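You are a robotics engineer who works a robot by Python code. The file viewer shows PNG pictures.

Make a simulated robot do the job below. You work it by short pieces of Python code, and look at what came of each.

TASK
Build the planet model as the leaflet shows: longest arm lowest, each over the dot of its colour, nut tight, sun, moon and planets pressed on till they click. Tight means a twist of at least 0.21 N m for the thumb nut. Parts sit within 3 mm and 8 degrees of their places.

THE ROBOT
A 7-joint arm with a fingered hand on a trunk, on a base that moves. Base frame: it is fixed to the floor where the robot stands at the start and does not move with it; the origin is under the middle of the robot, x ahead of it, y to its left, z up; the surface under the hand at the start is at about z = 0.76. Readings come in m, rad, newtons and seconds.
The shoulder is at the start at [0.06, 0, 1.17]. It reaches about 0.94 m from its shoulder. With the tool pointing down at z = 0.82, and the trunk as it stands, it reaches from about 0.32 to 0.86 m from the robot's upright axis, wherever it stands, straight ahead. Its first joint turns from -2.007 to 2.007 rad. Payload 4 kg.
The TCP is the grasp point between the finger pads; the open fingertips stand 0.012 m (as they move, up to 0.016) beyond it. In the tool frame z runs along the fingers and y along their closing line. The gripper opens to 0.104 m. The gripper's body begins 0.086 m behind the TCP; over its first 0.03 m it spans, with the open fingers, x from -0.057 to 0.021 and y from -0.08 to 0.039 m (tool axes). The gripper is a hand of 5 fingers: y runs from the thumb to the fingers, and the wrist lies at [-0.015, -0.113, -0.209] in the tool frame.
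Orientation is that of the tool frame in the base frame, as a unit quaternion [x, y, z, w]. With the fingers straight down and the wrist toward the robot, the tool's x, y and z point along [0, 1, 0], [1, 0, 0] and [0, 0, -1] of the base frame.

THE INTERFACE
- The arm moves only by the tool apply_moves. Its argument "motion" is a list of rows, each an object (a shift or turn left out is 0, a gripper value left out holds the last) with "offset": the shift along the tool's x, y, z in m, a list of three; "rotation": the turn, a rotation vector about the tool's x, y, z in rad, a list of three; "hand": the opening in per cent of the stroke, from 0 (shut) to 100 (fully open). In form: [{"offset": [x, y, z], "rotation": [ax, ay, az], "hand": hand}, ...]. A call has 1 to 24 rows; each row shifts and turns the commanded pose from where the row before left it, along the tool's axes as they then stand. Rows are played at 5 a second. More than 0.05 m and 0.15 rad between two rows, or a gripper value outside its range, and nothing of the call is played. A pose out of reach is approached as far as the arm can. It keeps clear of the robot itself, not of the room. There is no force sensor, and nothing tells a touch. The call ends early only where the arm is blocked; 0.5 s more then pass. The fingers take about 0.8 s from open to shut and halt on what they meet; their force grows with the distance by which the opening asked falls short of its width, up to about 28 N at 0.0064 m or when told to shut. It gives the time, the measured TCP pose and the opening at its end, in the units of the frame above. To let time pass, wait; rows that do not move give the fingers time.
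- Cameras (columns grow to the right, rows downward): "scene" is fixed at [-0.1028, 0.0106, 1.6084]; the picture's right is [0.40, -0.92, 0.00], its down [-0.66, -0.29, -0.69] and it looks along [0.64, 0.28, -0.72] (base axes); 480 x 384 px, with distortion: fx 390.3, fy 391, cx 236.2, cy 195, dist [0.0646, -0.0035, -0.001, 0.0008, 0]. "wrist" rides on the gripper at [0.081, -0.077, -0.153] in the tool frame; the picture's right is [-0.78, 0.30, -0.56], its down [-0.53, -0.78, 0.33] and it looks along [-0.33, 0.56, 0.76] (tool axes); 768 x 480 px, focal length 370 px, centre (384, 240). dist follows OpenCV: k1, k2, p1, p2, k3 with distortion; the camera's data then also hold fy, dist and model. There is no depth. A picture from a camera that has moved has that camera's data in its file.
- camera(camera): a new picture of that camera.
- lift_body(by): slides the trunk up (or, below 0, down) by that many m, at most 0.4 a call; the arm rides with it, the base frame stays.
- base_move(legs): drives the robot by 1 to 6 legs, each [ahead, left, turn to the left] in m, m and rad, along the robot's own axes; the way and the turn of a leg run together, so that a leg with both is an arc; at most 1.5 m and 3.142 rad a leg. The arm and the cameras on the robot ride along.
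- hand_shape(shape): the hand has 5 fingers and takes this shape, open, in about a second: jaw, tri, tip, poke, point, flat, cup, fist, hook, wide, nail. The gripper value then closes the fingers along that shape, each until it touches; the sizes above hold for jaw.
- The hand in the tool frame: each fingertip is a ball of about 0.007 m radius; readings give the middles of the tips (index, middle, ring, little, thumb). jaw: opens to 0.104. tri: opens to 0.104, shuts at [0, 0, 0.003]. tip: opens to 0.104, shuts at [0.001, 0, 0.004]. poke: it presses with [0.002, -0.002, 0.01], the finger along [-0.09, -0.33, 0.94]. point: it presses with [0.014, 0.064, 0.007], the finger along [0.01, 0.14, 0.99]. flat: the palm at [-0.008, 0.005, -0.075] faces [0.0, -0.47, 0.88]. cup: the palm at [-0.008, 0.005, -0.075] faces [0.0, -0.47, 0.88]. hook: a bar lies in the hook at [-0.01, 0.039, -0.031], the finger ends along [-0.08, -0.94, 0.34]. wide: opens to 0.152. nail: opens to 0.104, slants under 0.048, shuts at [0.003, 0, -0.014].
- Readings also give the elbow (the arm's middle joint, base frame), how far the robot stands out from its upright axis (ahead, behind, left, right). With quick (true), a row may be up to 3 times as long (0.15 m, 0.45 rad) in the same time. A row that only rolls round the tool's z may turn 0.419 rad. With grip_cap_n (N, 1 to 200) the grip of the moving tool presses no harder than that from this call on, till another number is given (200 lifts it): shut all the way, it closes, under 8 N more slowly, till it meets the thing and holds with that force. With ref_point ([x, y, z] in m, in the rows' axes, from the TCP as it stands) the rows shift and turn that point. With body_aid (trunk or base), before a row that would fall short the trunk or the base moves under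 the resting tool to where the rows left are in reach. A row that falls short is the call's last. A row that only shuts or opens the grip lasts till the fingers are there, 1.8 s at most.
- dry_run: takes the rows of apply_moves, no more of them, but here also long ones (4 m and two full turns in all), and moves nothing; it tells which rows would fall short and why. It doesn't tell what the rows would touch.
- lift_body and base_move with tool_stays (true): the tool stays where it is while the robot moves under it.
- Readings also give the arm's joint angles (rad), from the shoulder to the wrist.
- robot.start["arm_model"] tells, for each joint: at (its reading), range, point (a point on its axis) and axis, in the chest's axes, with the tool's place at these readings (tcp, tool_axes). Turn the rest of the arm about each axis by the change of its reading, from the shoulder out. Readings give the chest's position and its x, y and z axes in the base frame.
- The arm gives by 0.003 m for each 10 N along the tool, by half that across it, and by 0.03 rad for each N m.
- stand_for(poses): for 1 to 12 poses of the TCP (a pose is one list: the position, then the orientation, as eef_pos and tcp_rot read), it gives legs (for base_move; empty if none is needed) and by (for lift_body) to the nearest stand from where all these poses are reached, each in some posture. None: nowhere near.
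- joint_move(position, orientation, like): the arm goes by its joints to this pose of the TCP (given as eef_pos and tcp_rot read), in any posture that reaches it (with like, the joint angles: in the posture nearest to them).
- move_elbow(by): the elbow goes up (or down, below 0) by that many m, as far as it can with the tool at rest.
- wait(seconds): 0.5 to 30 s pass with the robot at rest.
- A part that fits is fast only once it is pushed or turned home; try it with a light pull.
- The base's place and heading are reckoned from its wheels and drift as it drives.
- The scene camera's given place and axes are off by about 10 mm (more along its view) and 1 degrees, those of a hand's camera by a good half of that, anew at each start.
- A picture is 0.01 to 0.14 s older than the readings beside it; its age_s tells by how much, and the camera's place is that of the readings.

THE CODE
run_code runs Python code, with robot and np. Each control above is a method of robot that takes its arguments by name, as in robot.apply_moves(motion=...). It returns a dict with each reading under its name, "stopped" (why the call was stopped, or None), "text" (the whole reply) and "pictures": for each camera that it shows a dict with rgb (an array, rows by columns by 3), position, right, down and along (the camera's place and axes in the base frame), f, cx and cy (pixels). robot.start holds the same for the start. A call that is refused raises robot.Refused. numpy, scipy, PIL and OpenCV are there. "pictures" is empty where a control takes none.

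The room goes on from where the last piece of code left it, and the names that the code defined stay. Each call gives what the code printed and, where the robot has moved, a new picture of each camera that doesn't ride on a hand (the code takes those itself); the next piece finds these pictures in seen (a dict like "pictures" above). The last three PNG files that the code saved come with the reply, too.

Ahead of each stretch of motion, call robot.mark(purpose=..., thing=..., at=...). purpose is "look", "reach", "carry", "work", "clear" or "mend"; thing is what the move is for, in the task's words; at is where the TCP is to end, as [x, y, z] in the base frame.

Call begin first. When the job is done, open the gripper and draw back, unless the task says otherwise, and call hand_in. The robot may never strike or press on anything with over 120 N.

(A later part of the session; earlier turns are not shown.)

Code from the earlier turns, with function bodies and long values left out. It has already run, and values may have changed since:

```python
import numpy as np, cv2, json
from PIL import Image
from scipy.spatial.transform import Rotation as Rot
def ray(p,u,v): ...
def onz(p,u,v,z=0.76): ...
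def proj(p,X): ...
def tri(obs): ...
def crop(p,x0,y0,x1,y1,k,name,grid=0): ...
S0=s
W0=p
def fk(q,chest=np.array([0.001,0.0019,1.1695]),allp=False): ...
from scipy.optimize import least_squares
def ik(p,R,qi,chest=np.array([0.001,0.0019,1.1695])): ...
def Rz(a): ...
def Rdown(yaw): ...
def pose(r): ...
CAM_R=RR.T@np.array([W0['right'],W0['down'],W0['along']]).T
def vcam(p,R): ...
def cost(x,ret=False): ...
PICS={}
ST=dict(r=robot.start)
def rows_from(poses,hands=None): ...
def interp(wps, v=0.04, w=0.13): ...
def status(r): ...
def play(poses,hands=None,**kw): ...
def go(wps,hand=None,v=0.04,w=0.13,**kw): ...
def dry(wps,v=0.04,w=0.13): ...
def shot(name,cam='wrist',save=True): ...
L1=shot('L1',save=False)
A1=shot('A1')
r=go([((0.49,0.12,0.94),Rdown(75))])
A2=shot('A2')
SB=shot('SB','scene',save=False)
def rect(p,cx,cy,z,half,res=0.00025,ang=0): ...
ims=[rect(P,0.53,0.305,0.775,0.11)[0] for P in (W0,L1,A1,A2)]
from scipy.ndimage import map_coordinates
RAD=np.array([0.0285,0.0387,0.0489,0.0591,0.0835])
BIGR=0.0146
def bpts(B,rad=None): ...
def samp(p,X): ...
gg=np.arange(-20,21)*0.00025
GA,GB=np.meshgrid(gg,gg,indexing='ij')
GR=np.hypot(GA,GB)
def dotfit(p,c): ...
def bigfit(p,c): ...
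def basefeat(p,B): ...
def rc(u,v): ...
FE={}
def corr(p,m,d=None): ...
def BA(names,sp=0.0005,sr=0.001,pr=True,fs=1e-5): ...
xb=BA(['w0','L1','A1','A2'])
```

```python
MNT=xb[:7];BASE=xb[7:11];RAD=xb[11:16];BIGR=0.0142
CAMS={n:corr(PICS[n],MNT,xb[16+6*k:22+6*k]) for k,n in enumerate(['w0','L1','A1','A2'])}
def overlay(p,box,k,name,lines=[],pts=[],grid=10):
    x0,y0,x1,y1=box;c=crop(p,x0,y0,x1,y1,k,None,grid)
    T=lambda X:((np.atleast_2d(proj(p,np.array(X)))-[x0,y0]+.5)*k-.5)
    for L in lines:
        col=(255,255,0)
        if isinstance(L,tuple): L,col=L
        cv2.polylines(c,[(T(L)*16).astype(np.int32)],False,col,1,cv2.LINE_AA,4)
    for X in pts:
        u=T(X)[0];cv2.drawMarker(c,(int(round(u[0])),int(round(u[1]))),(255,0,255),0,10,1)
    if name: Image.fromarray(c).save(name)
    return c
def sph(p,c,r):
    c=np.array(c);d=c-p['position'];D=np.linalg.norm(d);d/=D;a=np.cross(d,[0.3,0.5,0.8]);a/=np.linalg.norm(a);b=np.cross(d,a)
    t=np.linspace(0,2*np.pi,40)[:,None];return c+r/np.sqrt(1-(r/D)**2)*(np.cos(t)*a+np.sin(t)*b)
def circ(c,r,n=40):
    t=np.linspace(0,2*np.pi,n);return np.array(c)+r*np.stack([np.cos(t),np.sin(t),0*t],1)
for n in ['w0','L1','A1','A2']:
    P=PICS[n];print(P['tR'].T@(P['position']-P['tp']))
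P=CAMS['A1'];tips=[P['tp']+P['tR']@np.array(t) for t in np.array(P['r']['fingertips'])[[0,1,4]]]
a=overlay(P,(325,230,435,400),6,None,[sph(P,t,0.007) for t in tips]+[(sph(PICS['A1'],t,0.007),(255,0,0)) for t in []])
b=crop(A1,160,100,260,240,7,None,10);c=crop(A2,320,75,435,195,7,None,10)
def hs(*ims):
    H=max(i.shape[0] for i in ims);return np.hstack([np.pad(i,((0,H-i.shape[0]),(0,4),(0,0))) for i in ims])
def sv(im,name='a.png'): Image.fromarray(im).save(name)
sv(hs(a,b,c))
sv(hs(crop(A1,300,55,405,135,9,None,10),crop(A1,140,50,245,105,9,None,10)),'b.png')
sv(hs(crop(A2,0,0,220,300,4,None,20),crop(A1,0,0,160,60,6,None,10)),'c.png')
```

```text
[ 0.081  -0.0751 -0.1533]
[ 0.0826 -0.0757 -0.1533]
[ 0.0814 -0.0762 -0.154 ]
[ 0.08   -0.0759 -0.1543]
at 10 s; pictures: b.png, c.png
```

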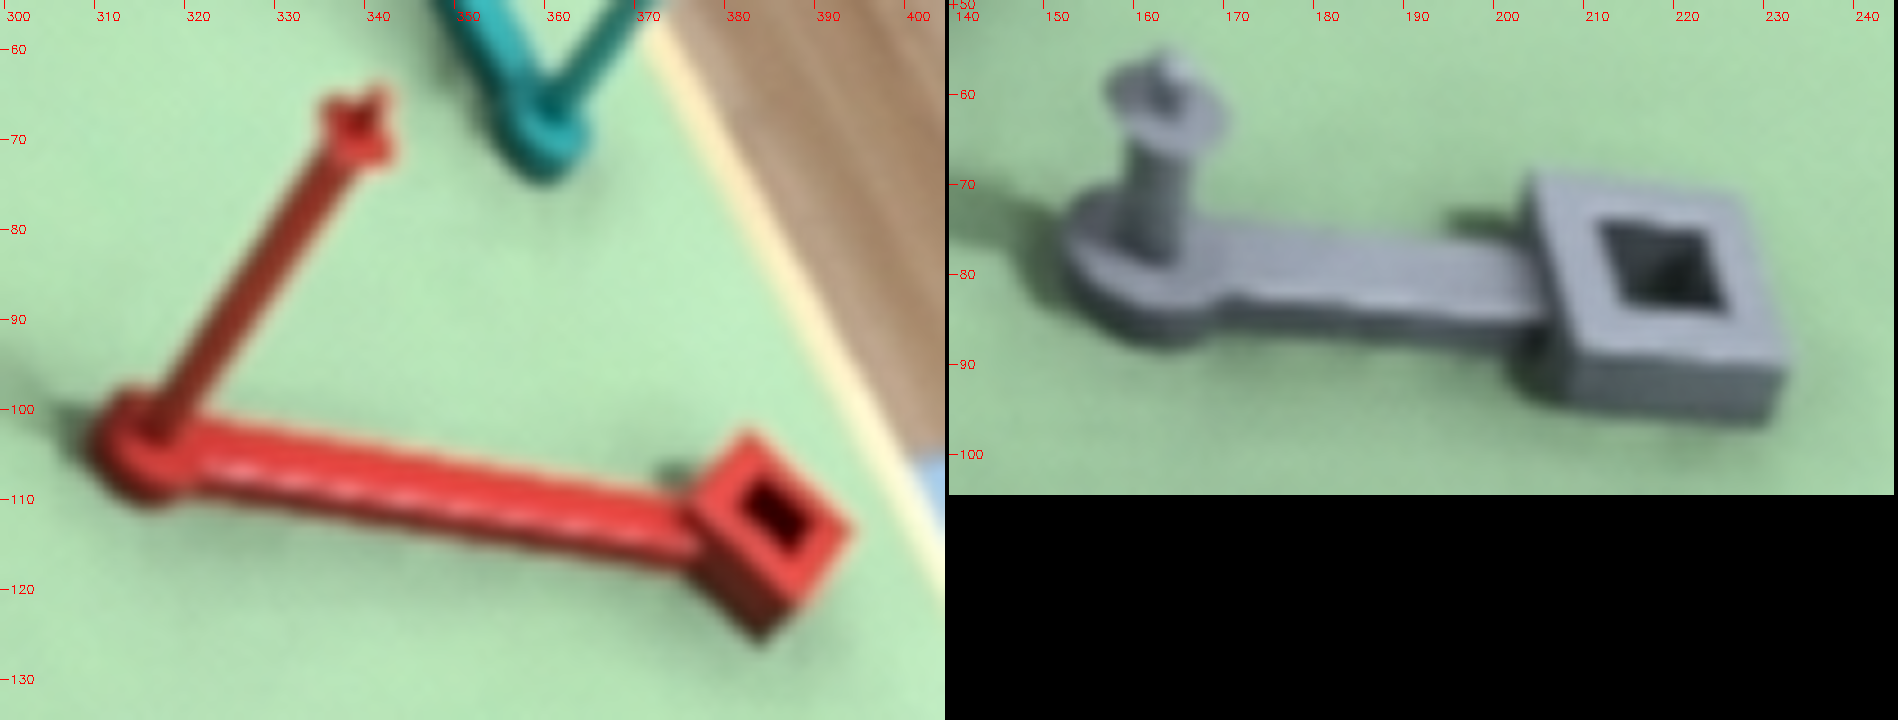

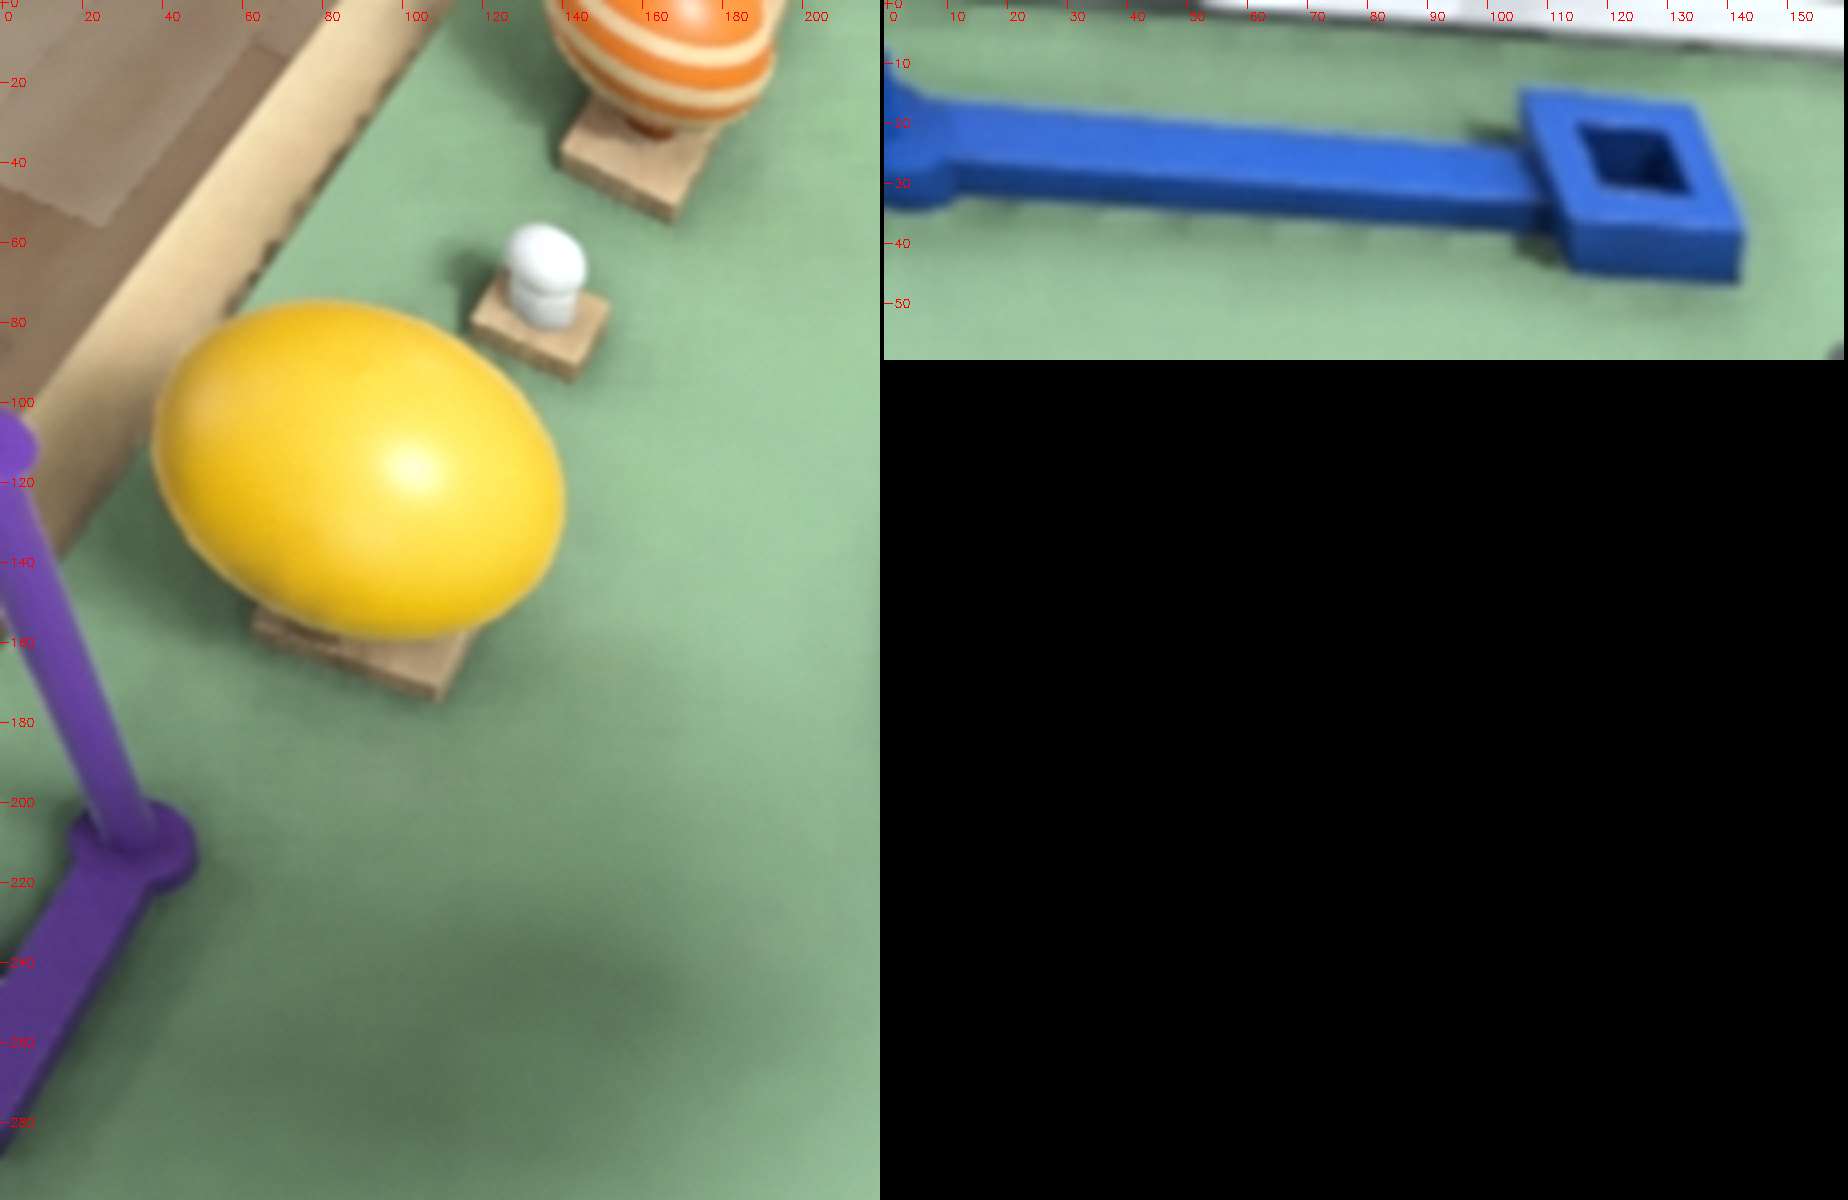

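View /workdir/runs/start0/a.png

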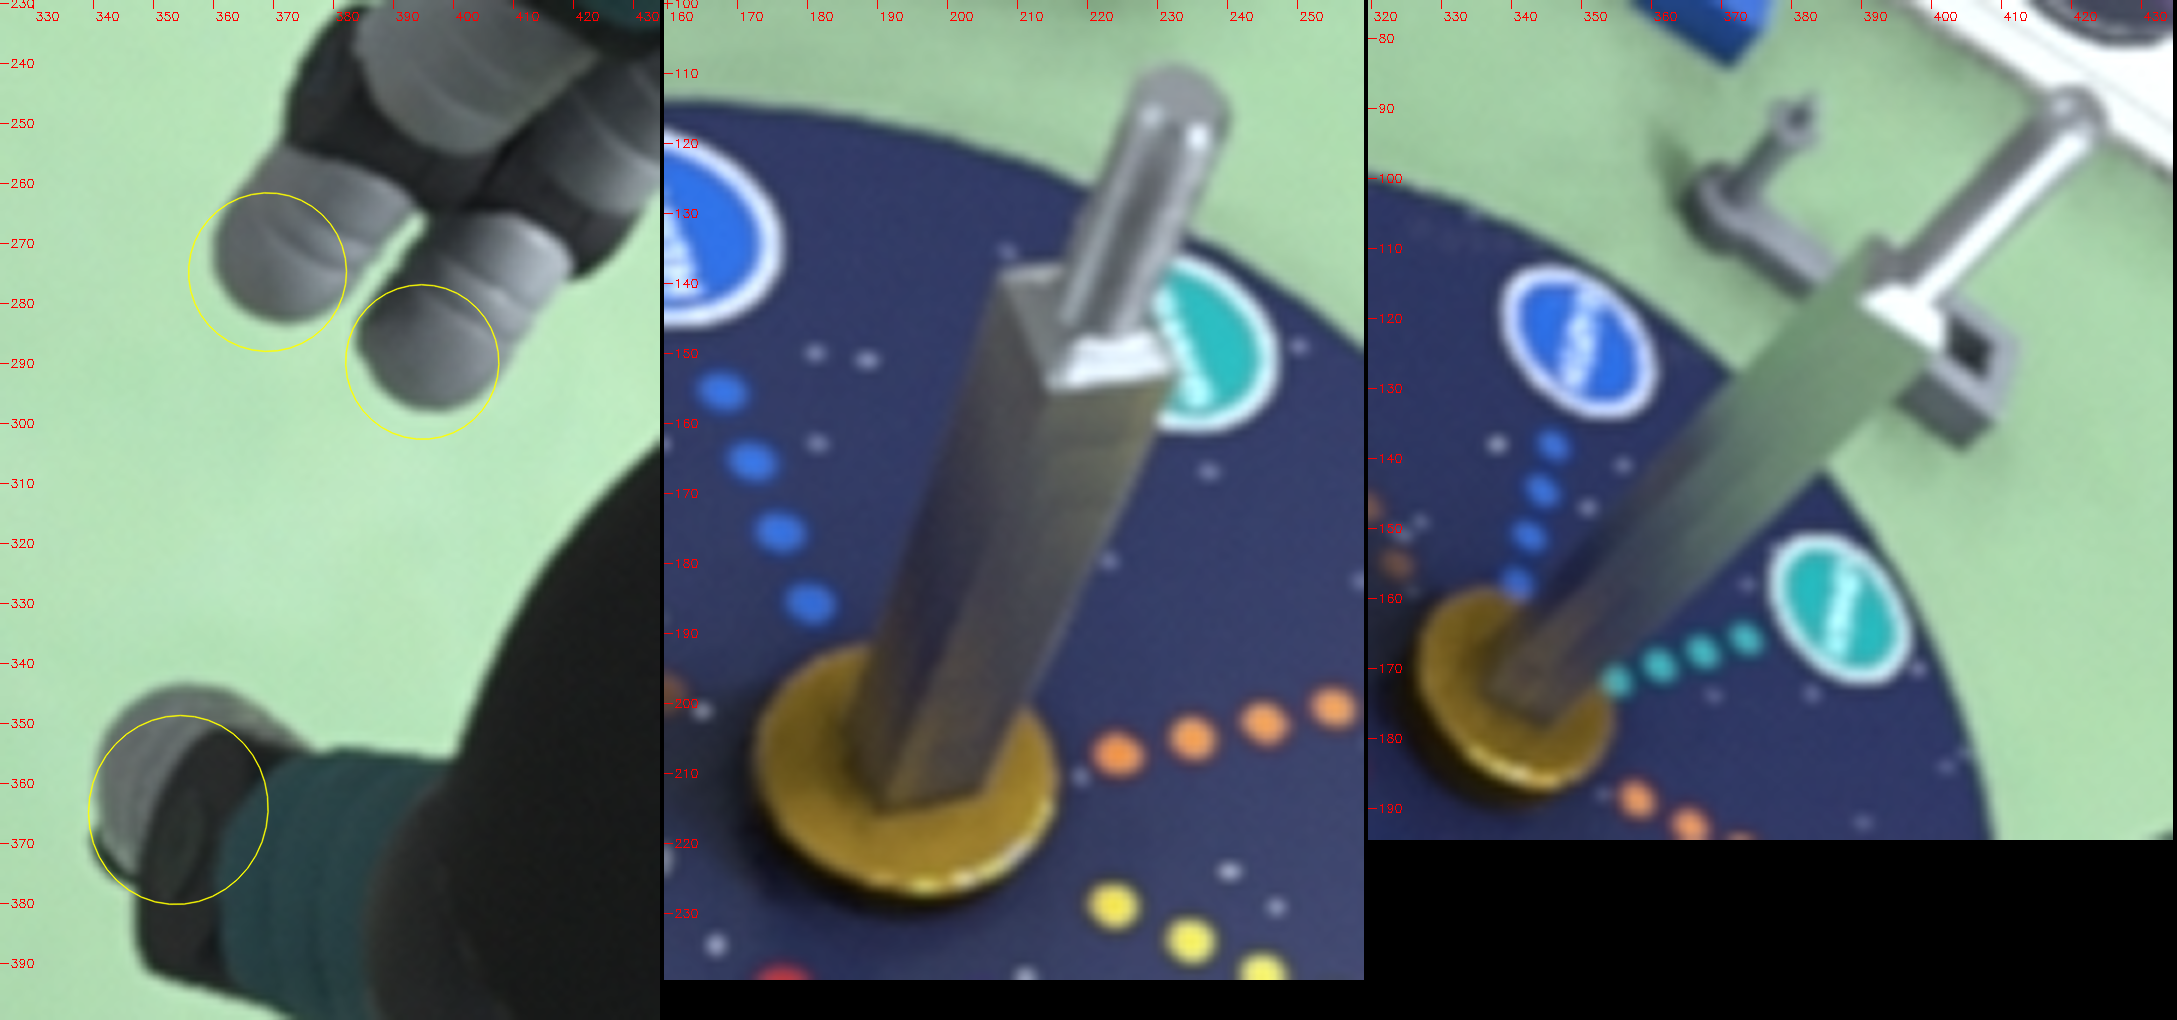

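```python
DIM=dict(a=0.0115,b=0.0057,h=0.010,w=0.005,z0=0.002,z1=0.008,dr=0.008,dz=0.008,rr=0.003,fr=0.005,pl=0.006)
def box_edges(T,R,cam,x0,x1,y0,y1,z0,z1,skipx=False):
    c=R.T@(cam-T);E=[]
    vis={('x',0):c[0]<x0,('x',1):c[0]>x1,('y',0):c[1]<y0,('y',1):c[1]>y1,('z',0):c[2]<z0,('z',1):c[2]>z1}
    X=[x0,x1];Y=[y0,y1];Z=[z0,z1]
    for j in (0,1):
        for k in (0,1):
            if vis['y',j] or vis['z',k]: E.append(([x0,Y[j],Z[k]],[x1,Y[j],Z[k]]))
            if skipx: continue
            if vis['x',j] or vis['z',k]: E.append(([X[j],y0,Z[k]],[X[j],y1,Z[k]]))
            if vis['x',j] or vis['y',k]: E.append(([X[j],Y[k],z0],[X[j],Y[k],z1]))
    return [np.array(e)@R.T+T for e in E]
def cyl_sil(T,R,cam,c,r,z0,z1):
    cc=R.T@(cam-T);d=cc[:2]-c;d=d/np.linalg.norm(d);n=np.array([-d[1],d[0]])
    return [np.array([np.r_[c+s*r*n,z0],np.r_[c+s*r*n,z1]])@R.T+T for s in (1,-1)]
def arm_edges(T,R,cam,L,H,dia,D=DIM,rod=True,barlim=None):
    Rh=R@Rz(45 if dia else 0);a,b,h=D['a'],D['b'],D['h']
    E=box_edges(T,Rh,cam,-a,a,-a,a,0,h)
    sq=np.array([[b,b,h],[-b,b,h],[-b,-b,h],[b,-b,h],[b,b,h]])@Rh.T+T
    E+=[sq[i:i+2] for i in range(4)]
    E+=box_edges(T,R,cam,0.017,barlim or L-0.01,-D['w'],D['w'],D['z0'],D['z1'],True)
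    if rod:
        E+=cyl_sil(T,R,cam,np.array([L,0]),D['rr'],0.012,H-0.008)
        E.append(circ([L,0,H],D['fr'],13)@R.T+T)
    return E
def epts(E,ns):
    P=[];Q=[]
    for e,n in zip(E,ns):
        if len(e)==2:
            t=(np.arange(n)+1)/(n+1);P.append(e[0]+np.outer(t,e[1]-e[0]));Q.append(np.tile(e[1]-e[0],(n,1)))
        else:
            P.append(e[:-1]);Q.append(np.roll(e[:-1],-1,0)-np.roll(e[:-1],1,0))
    return np.vstack(P),np.vstack(Q)
def edgesearch(p,P,Q,rng_,mask=None,gmin=5):
    uv=np.atleast_2d(proj(p,P));t=np.atleast_2d(proj(p,P+Q/np.linalg.norm(Q,axis=1)[:,None]*1e-4))-uv;t/=np.linalg.norm(t,axis=1)[:,None]+1e-12;n=np.stack([-t[:,1],t[:,0]],1)
    if 'fl' not in p: p['fl']=p['rgb'].astype(np.float32)
    s=np.arange(-rng_-.5,rng_+.51,0.25);I=0
    for o in (-.7,0,.7):
        X=(uv[:,None]+n[:,None]*s[None,:,None]+o*t[:,None]).astype(np.float32)
        I=I+cv2.remap(p['fl'],X[...,0],X[...,1],cv2.INTER_CUBIC,borderMode=cv2.BORDER_REPLICATE)/3
    g=np.linalg.norm(I[:,4:]-I[:,:-4],axis=-1);s=s[2:-2]
    lm=(g[:,1:-1]>=g[:,:-2])&(g[:,1:-1]>=g[:,2:])
    sc=np.where(lm,np.sqrt(g[:,1:-1])*np.exp(-.5*(s[1:-1]/(rng_*0.7))**2),0);k=sc.argmax(1)+1;i=np.arange(len(k))
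    a,b,c=g[i,k-1],g[i,k],g[i,k+1];d=s[k]+0.25*0.5*(a-c)/(a-2*b+c-1e-6)
    H_,W_=p['rgb'].shape[:2]
    ok=(sc.max(1)>0)&(b>gmin)&(uv[:,0]>2)&(uv[:,0]<W_-3)&(uv[:,1]>2)&(uv[:,1]<H_-3)
    if mask is not None: ok&=~mask[np.clip(uv[:,1],0,H_-1).astype(int),np.clip(uv[:,0],0,W_-1).astype(int)]
    return uv+n*d[:,None],n,ok*np.clip(b/30,0.3,1)
def efit(model,x0,sig,cams,ranges=(4,3,2,1.5,1.5),masks=None,pr=True,prior=None):
    # model(x,cam_pos)->edges ; sig: prior sigmas
    x0=np.array(x0,float);sig=np.array(sig,float);x=x0.copy();xp=x0 if prior is None else np.array(prior,float)
    for rg in ranges:
        D=[]
        for j,p in enumerate(cams):
            E=model(x,p['position']);ns=[int(np.clip(np.linalg.norm(np.diff(np.atleast_2d(proj(p,e[:2])),axis=0))/2.5,1,25)) for e in E]
            P,Q=epts(E,ns);D.append((len(E),ns)+edgesearch(p,P,Q,rg,None if masks is None else masks[j]))
        def f(y):
            xx=y*sig;o=[(xx-xp)/sig*0.4]
            for p,(ne,ns,tg,n,w) in zip(cams,D):
                E=model(xx,p['position'])
                if len(E)!=ne: o.append(w*3);continue
                P,_=epts(E,ns);o.append(((proj(p,P)-tg)*n).sum(1)*w)
            return np.concatenate(o)
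        s=least_squares(f,x/sig,loss='cauchy',f_scale=max(0.4,rg/4),max_nfev=15);x=s.x*sig
    r=s.fun[len(x):];r=r[r!=0];sd=np.sqrt(np.diag(np.linalg.pinv(s.jac.T@s.jac)))*sig*0.4
    if pr: print('fit',x,'sd',sd,'med',np.median(np.abs(r)).round(2),len(r))
    return x
def autobox(p,E,m=12):
    uv=np.vstack([np.atleast_2d(proj(p,e)) for e in E]);H_,W_=p['rgb'].shape[:2]
    return (int(np.clip(uv[:,0].min()-m,0,W_-20)),int(np.clip(uv[:,1].min()-m,0,H_-20)),int(np.clip(uv[:,0].max()+m,20,W_)),int(np.clip(uv[:,1].max()+m,20,H_)))
def showfit(p,E,size=600,m=12,box=None):
    b=box or autobox(p,E,m);k=max(1,min(12,int(size/max(b[2]-b[0],b[3]-b[1]))));return overlay(p,b,k,None,E,grid=20)
C=CAMS
print(tri([(C['w0'],20,153.5),(C['A1'],218.8,79.2),(C['L1'],348.5,224.5)]),tri([(C['A1'],163.3,61),(C['L1'],334,268.5),(C['A2'],380.3,91.5)]))
print('red',tri([(C['w0'],215,78),(C['A1'],385.6,111.5),(C['L1'],407.5,39.3)]),tri([(C['w0'],142.8,75),(C['A1'],339,69),(C['L1'],362.3,117.5)]))
print('stud top',tri([(C['w0'],100.6,257.5),(C['A1'],232.5,115),(C['A2'],420,90.5)]))
print('sq corner',tri([(C['w0'],104.5,286),(C['A1'],214.3,155.5),(C['A2'],390,117.5)]))
print('sq foot',tri([(C['w0'],106.5,313),(C['A1'],190.7,216),(C['A2'],336,173)]))
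```

```text
(array([0.6044, 0.4385, 0.7825]), [array([-0.1, -0.4]), array([0. , 0.3]), array([-0. ,  0.1])]) (array([0.5525, 0.4479, 0.7998]), [array([-0.1, -0.1]), array([-0.3,  0.3]), array([0.2, 0.5])])
red (array([0.8126, 0.3728, 0.7846]), [array([-0. , -0.1]), array([0.1, 0.1]), array([-0. ,  0.1])]) (array([0.7126, 0.4021, 0.8388]), [array([0. , 0.1]), array([0.1, 0.1]), array([-0.1,  0. ])])
stud top (array([0.5177, 0.3043, 0.9322]), [array([-0.6,  0.7]), array([ 0. , -0.6]), array([0.3, 0.5])])
sq corner (array([0.5112, 0.2978, 0.9004]), [array([0.1, 0.1]), array([ 0.6, -0.4]), array([-0.4, -0.1])])
sq foot (array([0.5116, 0.2981, 0.8028]), [array([0.1, 0.3]), array([-0.1, -0.5]), array([0. , 0.2])])
at 10 s; pictures: none, as the robot has not moved
```

```python
def pose_arm(x): return np.array(x[:3]),Rz(x[3])@Rot.from_euler('y',x[4],degrees=True).as_matrix()@Rot.from_euler('x',x[5],degrees=True).as_matrix()
def mdl_dim(dia):
    def m(x,cam):
        D=dict(DIM);D.update(a=x[8],b=x[9],h=x[10],w=x[11],z0=x[12],z1=x[13],rr=x[14],fr=x[15]);T,R=pose_arm(x)
        return arm_edges(T,R,cam,x[6],x[7],dia,D)
    return m
d0=[0.012,0.0057,0.012,0.005,0.003,0.009,0.003,0.005];sg=[.003,.003,.003,3,2,0.3,.003,.003]+[0.002]*8
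cg=[C['w0'],C['A1'],C['L1']]
xg=efit(mdl_dim(0),[0.6044,0.4385,0.771,169.7,1,0,0.0527,0.029]+d0,sg,cg,ranges=(2,2,1.5,1.5))
xr=efit(mdl_dim(1),[0.8126,0.3728,0.773,163.7,1,0,0.104,0.067]+d0,sg,cg,ranges=(2,2,1.5,1.5))
sv(np.vstack([np.pad(i,((0,0),(0,2000-i.shape[1]),(0,0))) for i in [hs(*[showfit(p,mdl_dim(d)(x,p['position'])) for p in cg]) for d,x in((0,xg),(1,xr))]]),'f1.png')
```

```text
fit [  0.6036   0.4376   0.7722 169.0557   0.1083  -1.004    0.0518   0.0279   0.0119   0.0059   0.0121   0.0049  -0.       0.0065   0.0029   0.0054] sd [0.0001 0.0002 0.0003 0.3273 0.567  0.6463 0.0002 0.0007 0.0001 0.0001 0.0003 0.0001 0.0005 0.0004 0.0002 0.0001] med 0.1 306
fit [  0.8122   0.3727   0.7731 163.857    0.2568  -0.2608   0.104    0.0669   0.0116   0.0056   0.0112   0.0047   0.0001   0.0054   0.0027   0.005 ] sd [0.0002 0.0001 0.0003 0.145  0.2551 0.2845 0.0003 0.0007 0.0001 0.0001 0.0003 0.0001 0.0004 0.0003 0.0001 0.0001] med 0.1 457
at 10 s; pictures: f1.png
```

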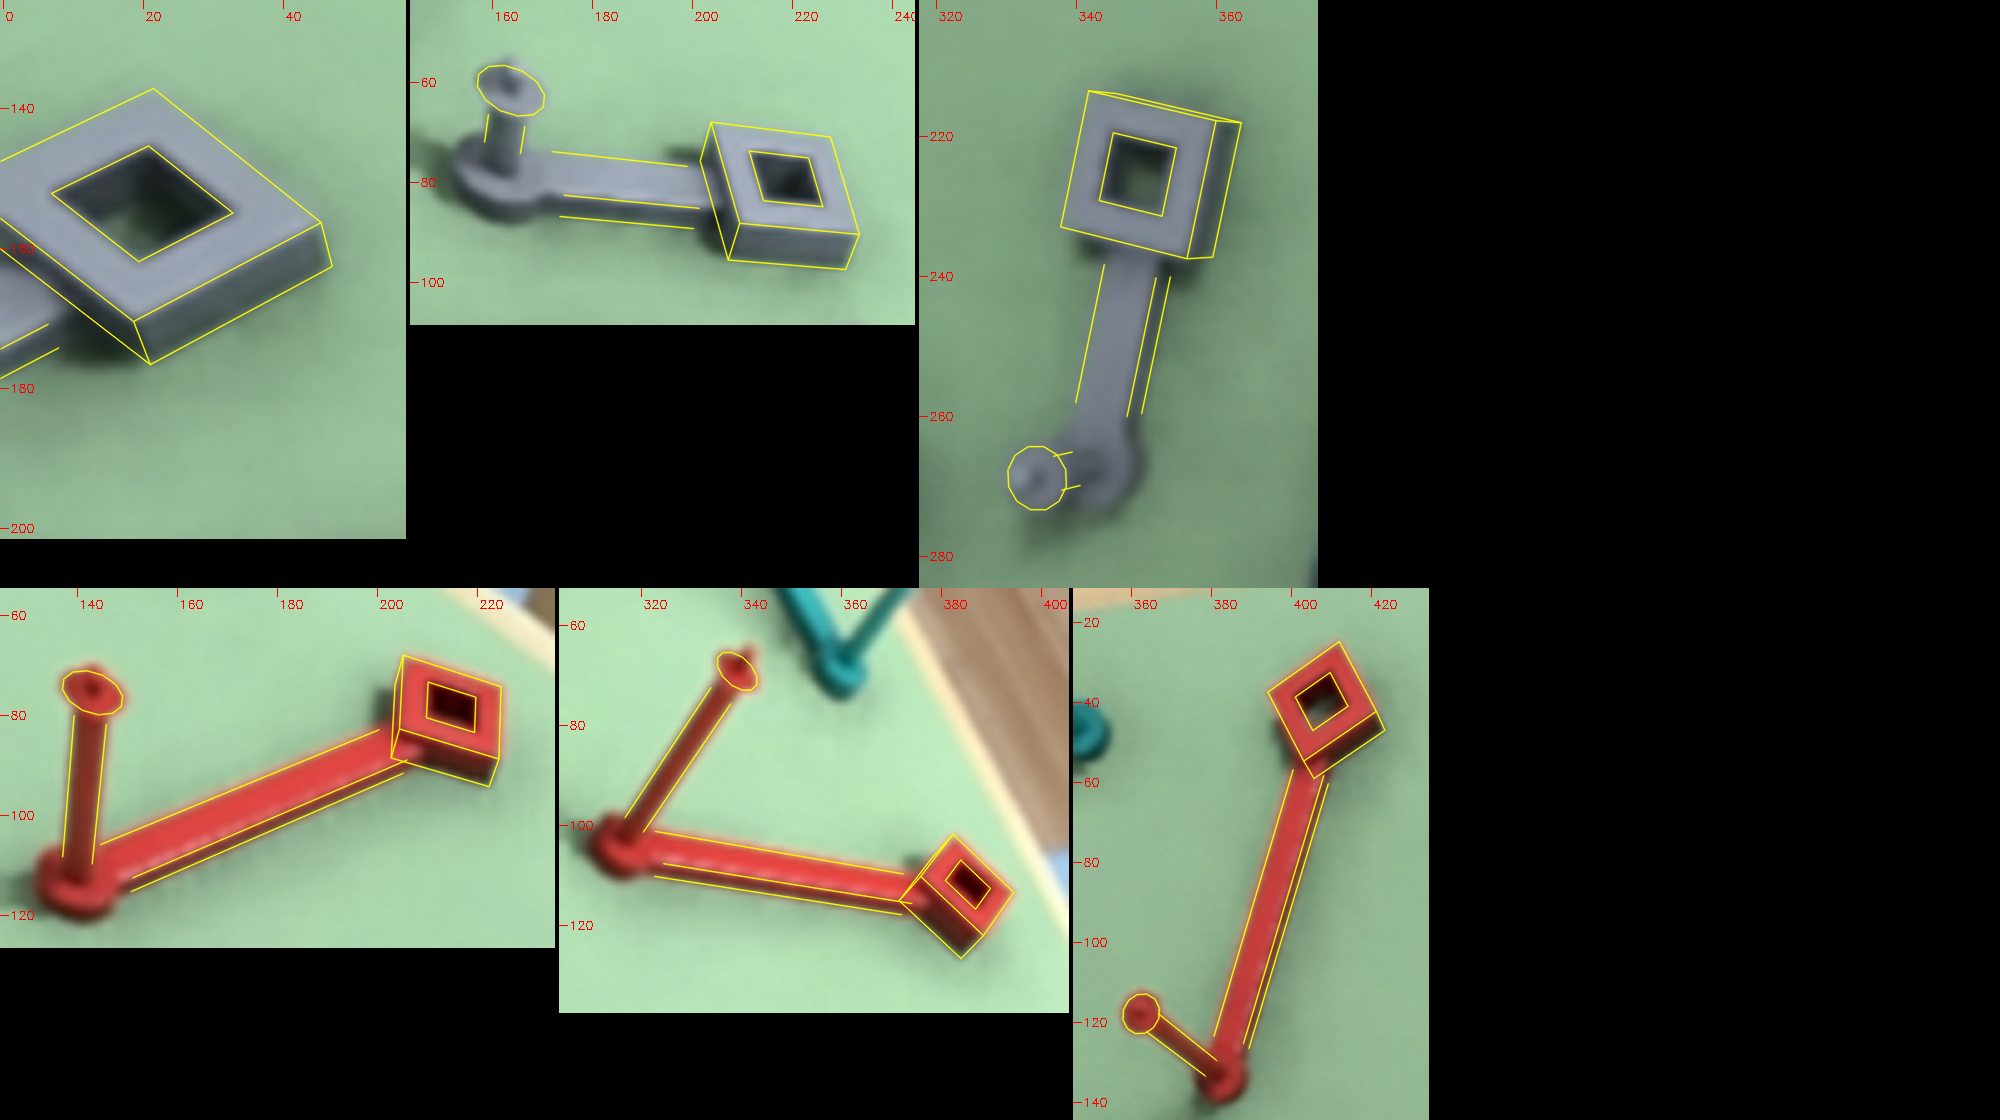

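```python
ZT=0.772
DIM.update(a=0.0119,b=0.0058,h=0.012,w=0.0049,z0=0.0,z1=0.006,rr=0.0029,fr=0.0052)
print('purple tip',onz(C['A2'],32.5,210.5,ZT+.006),onz(C['A2'],0,268,ZT+.006))
print('table edge',onz(C['A2'],80,0,ZT),onz(C['A2'],0,82,ZT),onz(C['A2'],113,0,ZT))
print('leaf corners',tri([(C['L1'],288.5,85),(C['A1'],313,18),(C['A2'],489,132)]),onz(C['L1'],280.5,409,ZT))
print('teal',tri([(C['L1'],347.5,47.5),(C['A1'],360,68.5),(C['w0'],158.5,38)]),onz(C['L1'],231.5,60.7,ZT+.012))
print('blue',tri([(C['L1'],301.5,273.5),(C['A1'],124,26)]))
# scene camera pose from base dots and known points
pts3=[bpts(BASE)[i] for i in range(4,40,5)]+[[0.8122,0.3727,0.785],[0.6036,0.4376,0.784],[0.5177,0.3043,0.932],onz(C['A2'],32.5,210.5,ZT+.006),tri([(C['L1'],347.5,47.5),(C['A1'],360,68.5),(C['w0'],158.5,38)])[0]]
px=np.array([(452,371),(365,366),(295,409),(282,480),(341,537),(437,543),(509,493),(511,420),(467,170),(280,317),(396,297),(447,786),(383,150)])/4+[130,110]-.5+.125
s_=least_squares(lambda m:np.r_[(proj(corr(S0,m),np.array(pts3))-px).ravel()/0.3,m[:3]/0.01,m[3:]/0.017],np.zeros(6));MS=s_.x;print(MS,np.abs(s_.fun[:-6]).max()*.3)
SC=corr(SB,MS)
def sb(u,v,z): return onz(SC,u/4+129.625,v/4+109.625,z)
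print('purple bar',sb(655,865,ZT+.006),'brown hub',sb(978,309,ZT+.012),'brown tip',sb(792,247,ZT+.006),'yel',sb(1076,331,ZT+.012),sb(1139,407,ZT+.006),'ring',sb(648,282,ZT+.002))
print('stick',onz(SC,1132/3-.33,992/3-.33,ZT+.005),onz(SC,1124/3-.33,1060/3-.33,ZT+.005))
print('crate',onz(SC,445,290,0),'right edge',onz(SC,440,250,ZT),'leg',onz(SC,113,348,0))
for nm,p_,y in [('brown180',(0.82,0.0,0.783),180),('teal',(0.82,0.52,0.783),0),('red',(0.78,0.38,0.783),-106)]:
    print(nm,robot.stand_for(poses=[list(p_)+Rot.from_matrix(Rdown(y)).as_quat().tolist()])['text'])
```

```text
purple tip [0.3099 0.1814 0.778 ] [0.3108 0.1391 0.778 ]
table edge [0.2612 0.3808 0.772 ] [0.2538 0.2717 0.772 ] [0.2793 0.3995 0.772 ]
leaf corners (array([0.7768, 0.5272, 0.7811]), [array([-0.3,  0.4]), array([-0.1, -0.1]), array([0.2, 0.5])]) [0.3577 0.5332 0.772 ]
teal (array([0.8154, 0.4476, 0.779 ]), [array([ 0.4, -0.2]), array([ 0.1, -0.2]), array([-0.4,  0. ])]) [0.8153 0.6125 0.784 ]
blue (array([0.5414, 0.5006, 0.7826]), [array([-0.,  0.]), array([0.1, 0.1])])
[-0.0092  0.0024  0.0124  0.0017  0.0058  0.0038] 0.4073111030400298
purple bar [0.3109 0.0591 0.778 ] brown hub [ 0.812 -0.031  0.784] brown tip [0.8321 0.1104 0.778 ] yel [ 0.8163 -0.0987  0.784 ] [ 0.7639 -0.1483  0.778 ] ring [0.7556 0.2014 0.774 ]
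stick [ 0.3744 -0.109   0.777 ] [ 0.3226 -0.1113  0.777 ]
crate [ 1.1407 -0.481   0.    ] right edge [ 0.6583 -0.2212  0.772 ] leg [0.3235 0.7465 0.    ]
brown180 legs: [[0.6, -0.45, 0.0]]
by: -0.1
teal legs: [[0.225, 0.225, 0.0]]
by: 0.0
red legs: [[0.225, 0.375, 0.0]]
by: 0.0
at 10 s; pictures: scene
```

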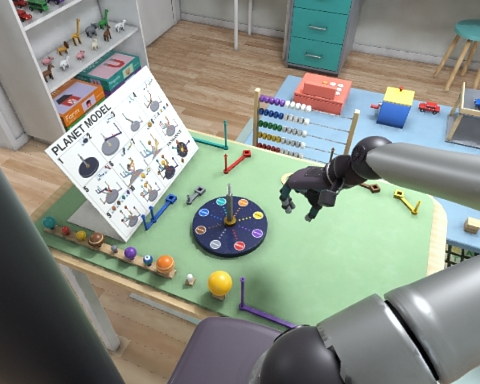

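```python
wp=[((0.40,0.04,0.93),Rdown(135)),((0.315,0.03,0.86),Rdown(180))]
dry(wp)
robot.mark(purpose='reach',thing='purple arm',at=[0.311,0.031,0.783])
r=go(wp)
B1=shot('B1')
```

```text
every row is in reach
fingertips at the last pose, as now bent (base frame): [[0.294, 0.022, 0.857], [0.293, 0.039, 0.857], [0.323, 0.055, 0.916], [0.324, 0.066, 0.922], [0.34, 0.03, 0.858]]
t 13.3 pos [0.3158 0.0277 0.8596] err mm [ 0.8 -2.3 -0.4] rot err deg [ 0.16 -0.    0.  ] w 0.0312 stop None q [ 0.82  1.46  1.19  1.98 -1.04  1.49 -2.13]
at 13 s; pictures: scene, B1.png
```

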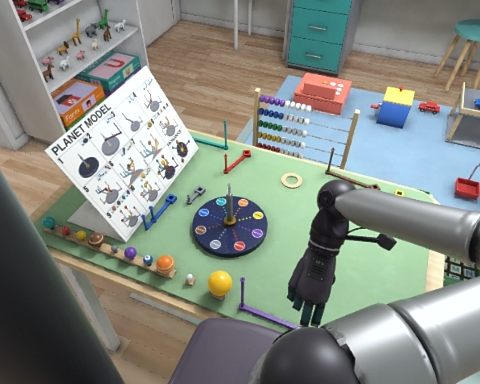

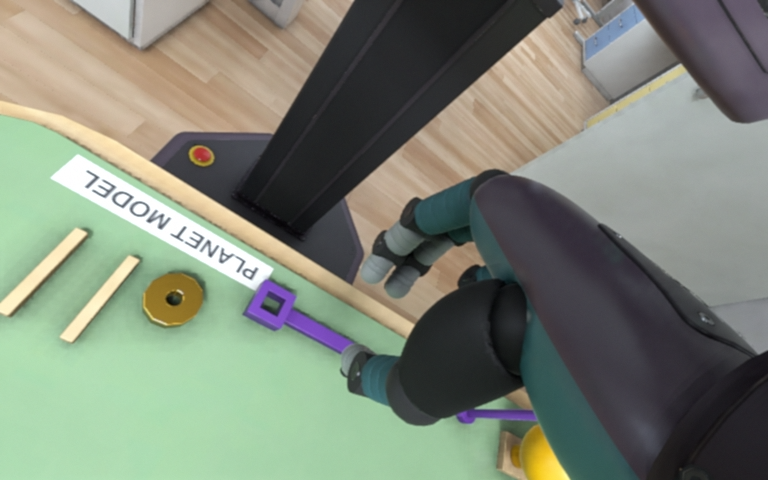

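```python
def cam(p): 
    return corr(p,MNT)
def handmask(p,grow=3):
    # rough mask of the hand in the wrist picture, from the fingertip readings
    m=np.zeros((480,768),np.uint8)
    cv2.fillPoly(m,[np.array([(768,345),(600,215),(520,172),(485,165),(465,180),(465,275),(430,295),(395,350),(385,385),(400,420),(430,428),(525,390),(570,480),(768,480)])],1)
    ft=np.array(p['r']['fingertips']);c=cam(p)
    for i,(anc) in zip((0,1,4),((470,205),(470,225),(420,385))):
        u=proj(c,p['tp']+p['tR']@ft[i])+[1,-4];cv2.line(m,tuple(int(a) for a in u),anc,1,40 if i==4 else 32)
        if i<2: cv2.line(m,tuple(int(a) for a in u),(int(u[0]+35),int(u[1]-50)),1,32);cv2.line(m,(int(u[0]+35),int(u[1]-50)),anc,1,44)
    return cv2.dilate(m,np.ones((2*grow+1,)*2,np.uint8))>0
def mdl_arm(L,H,dia,**kw):
    def m(x,c):
        T,R=pose_arm(x);return arm_edges(T,R,c,L,H,dia,**kw)
    return m
def toolrel(p):
    return p['tR'].T@(p['position']-p['tp'])
print(toolrel(B1),ST['R'].T@(B1['position']-ST['p']))
cB=cam(B1);h=onz(cB,272,303,ZT+.012);print(h,onz(cB,465,415,ZT+.006))
mB=handmask(B1)
xp=efit(mdl_arm(0.186,0.11,0,rod=False),[h[0],h[1],ZT,90,0,0],[.003,.003,.005,3,.05,.05],[cB],masks=[mB])
xp2=efit(mdl_arm(0.186,0.11,0,rod=False),[h[0],h[1],ZT,90,0,0],[.003,.003,.00005,3,.05,.05],[cB],masks=[mB])
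sv(hs(showfit(cB,mdl_arm(0.186,0.11,0,rod=False)(xp,cB['position']),1200),crop(B1,130,260,215,340,8,None,10)),'f1.png')
print('column',onz(cB,245,200,0.2),onz(cB,300,235,0.2),'edge',onz(cB,152,160,ZT),onz(cB,415,322,ZT))
```

```text
[ 0.0812 -0.0771 -0.1533] [ 0.0839 -0.0779 -0.1527]
[ 0.3094 -0.0055  0.784 ] [0.3119 0.1753 0.778 ]
fit [ 0.309  -0.005   0.7713 90.1743 -0.0098  0.0194] sd [0.0002 0.0001 0.0007 0.1208 0.0527 0.0621] med 0.21 136
fit [ 0.3092 -0.0051  0.772  90.2047 -0.0104  0.0187] sd [0.0001 0.0001 0.0001 0.124  0.0531 0.061 ] med 0.22 134
column [-0.0752 -0.0625  0.2   ] [-0.0752  0.0901  0.2   ] edge [ 0.2619 -0.1127  0.772 ] [0.2614 0.1096 0.772 ]
at 13 s; pictures: f1.png
```

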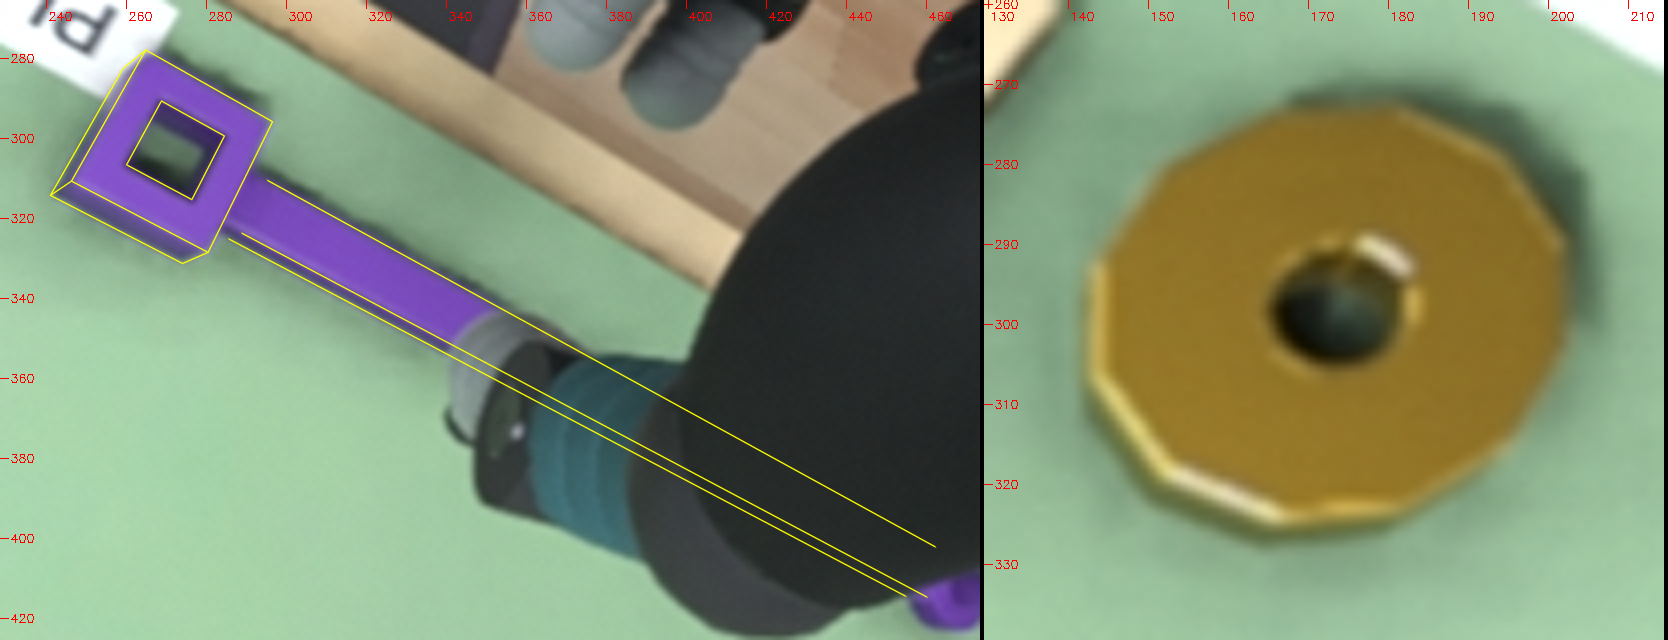

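```python
ST['p']=ST['p']+np.array([0.0008,-0.0023,-0.0002])
r=go([((0.309,0.030,0.80),Rdown(180.2),0.03),((0.309,0.030,0.788),None,0.012)],hand=24)
print(r['fingertips'])
B2=shot('B2');c2=cam(B2);print(toolrel(B2),ST['R'].T@(B2['position']-ST['p']))
m=mdl_arm(0.186,0.11,0,rod=False)
xp2=efit(m,xp,[.003,.003,.005,3,.05,.05],[c2],masks=[handmask(B2)])
sv(showfit(c2,m(xp2,c2['position']),1200),'f1.png')
```

```text
t 14.7 pos [0.3081 0.0319 0.7903] err mm [-0.9  1.9  2.3] rot err deg [ 0.24  0.08 -0.2 ] w 0.0252 stop None q [ 0.77  1.59  1.05  1.92 -1.18  1.39 -2.14]
[[0.0086, 0.0193, 0.0043], [-0.0092, 0.0189, 0.0037], [-0.0253, -0.0074, -0.0562], [-0.037, -0.0077, -0.0619], [-0.0003, -0.0198, 0.0029]]
[ 0.0817 -0.0765 -0.1528] [ 0.0807 -0.0755 -0.1546]
fit [ 0.3084 -0.0054  0.7721 89.9935 -0.0181  0.0588] sd [0.0001 0.0001 0.0004 0.0433 0.0516 0.1235] med 0.21 182
at 15 s; pictures: scene, B2.png, f1.png
```

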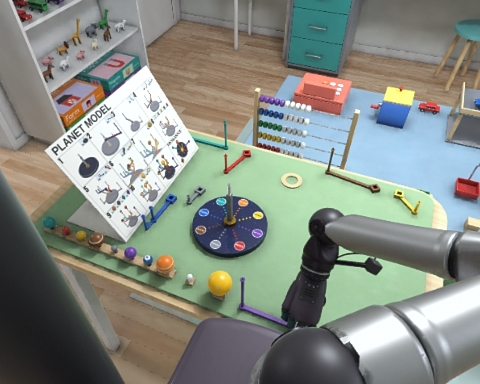

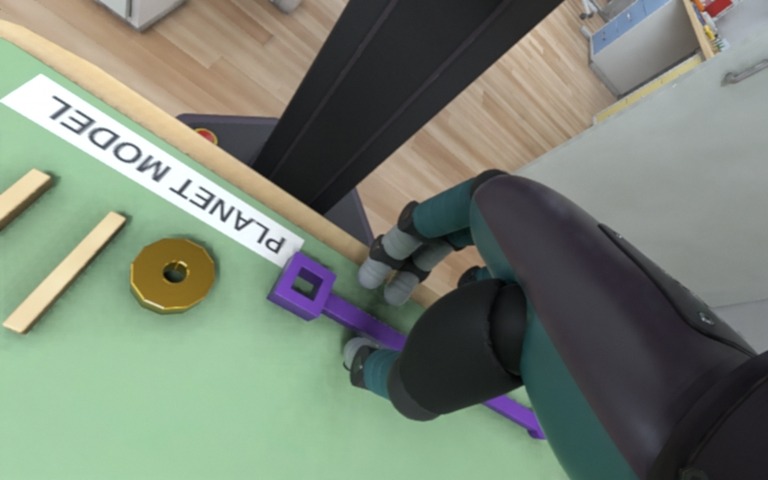

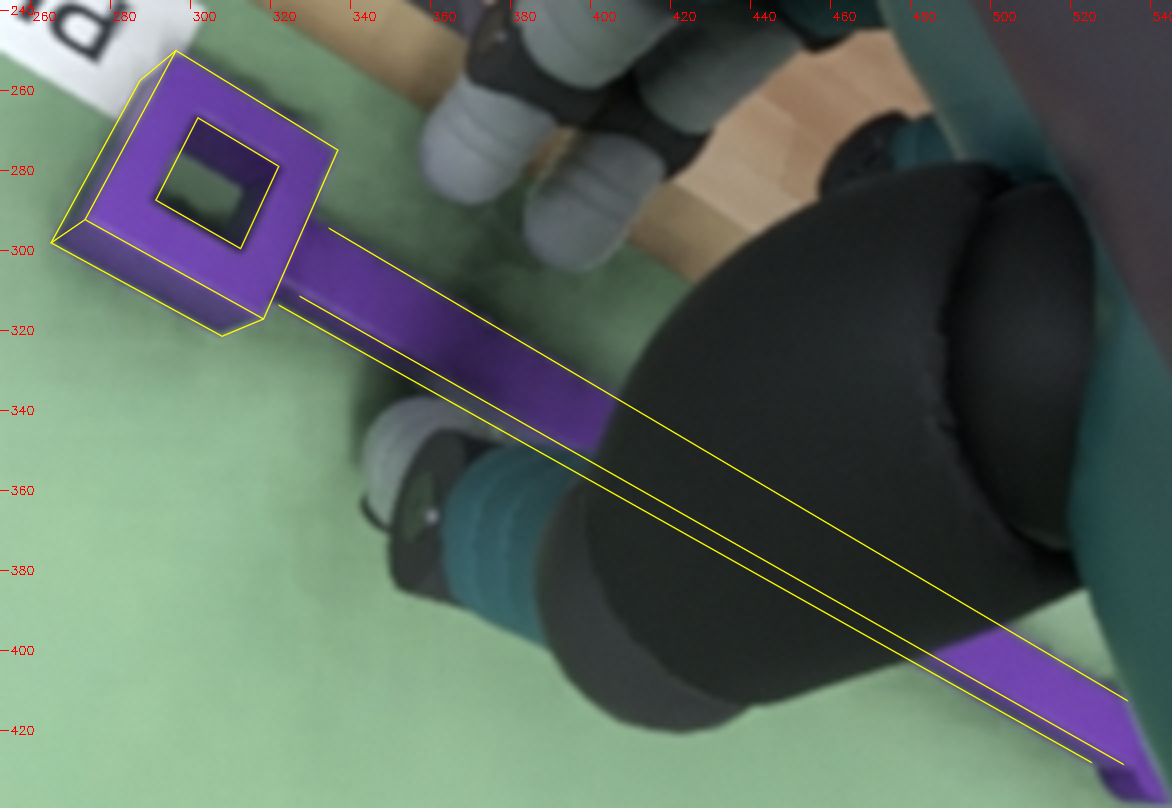

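```python
ST['p']=ST['p']+np.array([-0.0008,0.0023,0.0002])
CT=np.array([0.081,-0.077,-0.153])
def tcpcam(p):
    # TCP pose as implied by the picture's camera data
    M=np.array([p['right'],p['down'],p['along']]).T;u_,_,vt=np.linalg.svd(M@CAM_R.T);R=u_@vt
    return p['position']-R@CT,R
print(tcpcam(B2)[0],ST['p'])
r=go([((0.3084,0.030,0.7825),Rdown(180),0.004)])
print(r['fingertips'])
B3=shot('B3',save=False);c3=cam(B3);print(tcpcam(B3)[0])
xp3=efit(m,xp2,[.003,.003,.005,3,.05,.05],[c3],masks=[handmask(B3)])
sv(showfit(c3,m(xp3,c3['position']),1200,box=(260,230,430,400)),'f1.png')
```

```text
[0.3075 0.0311 0.79  ] [0.3082 0.0323 0.7882]
t 15.7 pos [0.3077 0.0305 0.7837] err mm [-0.7  0.5  1.2] rot err deg [0.24 0.08 0.  ] w 0.0255 stop None q [ 0.77  1.6   1.04  1.92 -1.18  1.38 -2.15]
[[0.0091, 0.0202, 0.0036], [-0.0092, 0.0189, 0.0037], [-0.0253, -0.0074, -0.0562], [-0.037, -0.0077, -0.0619], [0.0004, -0.0207, 0.0028]]
[0.308  0.0297 0.7842]
fit [ 0.3086 -0.0053  0.7721 89.9143 -0.024   0.0842] sd [0.0001 0.0001 0.0003 0.0404 0.0504 0.0711] med 0.17 183
at 16 s; pictures: scene, f1.png
```

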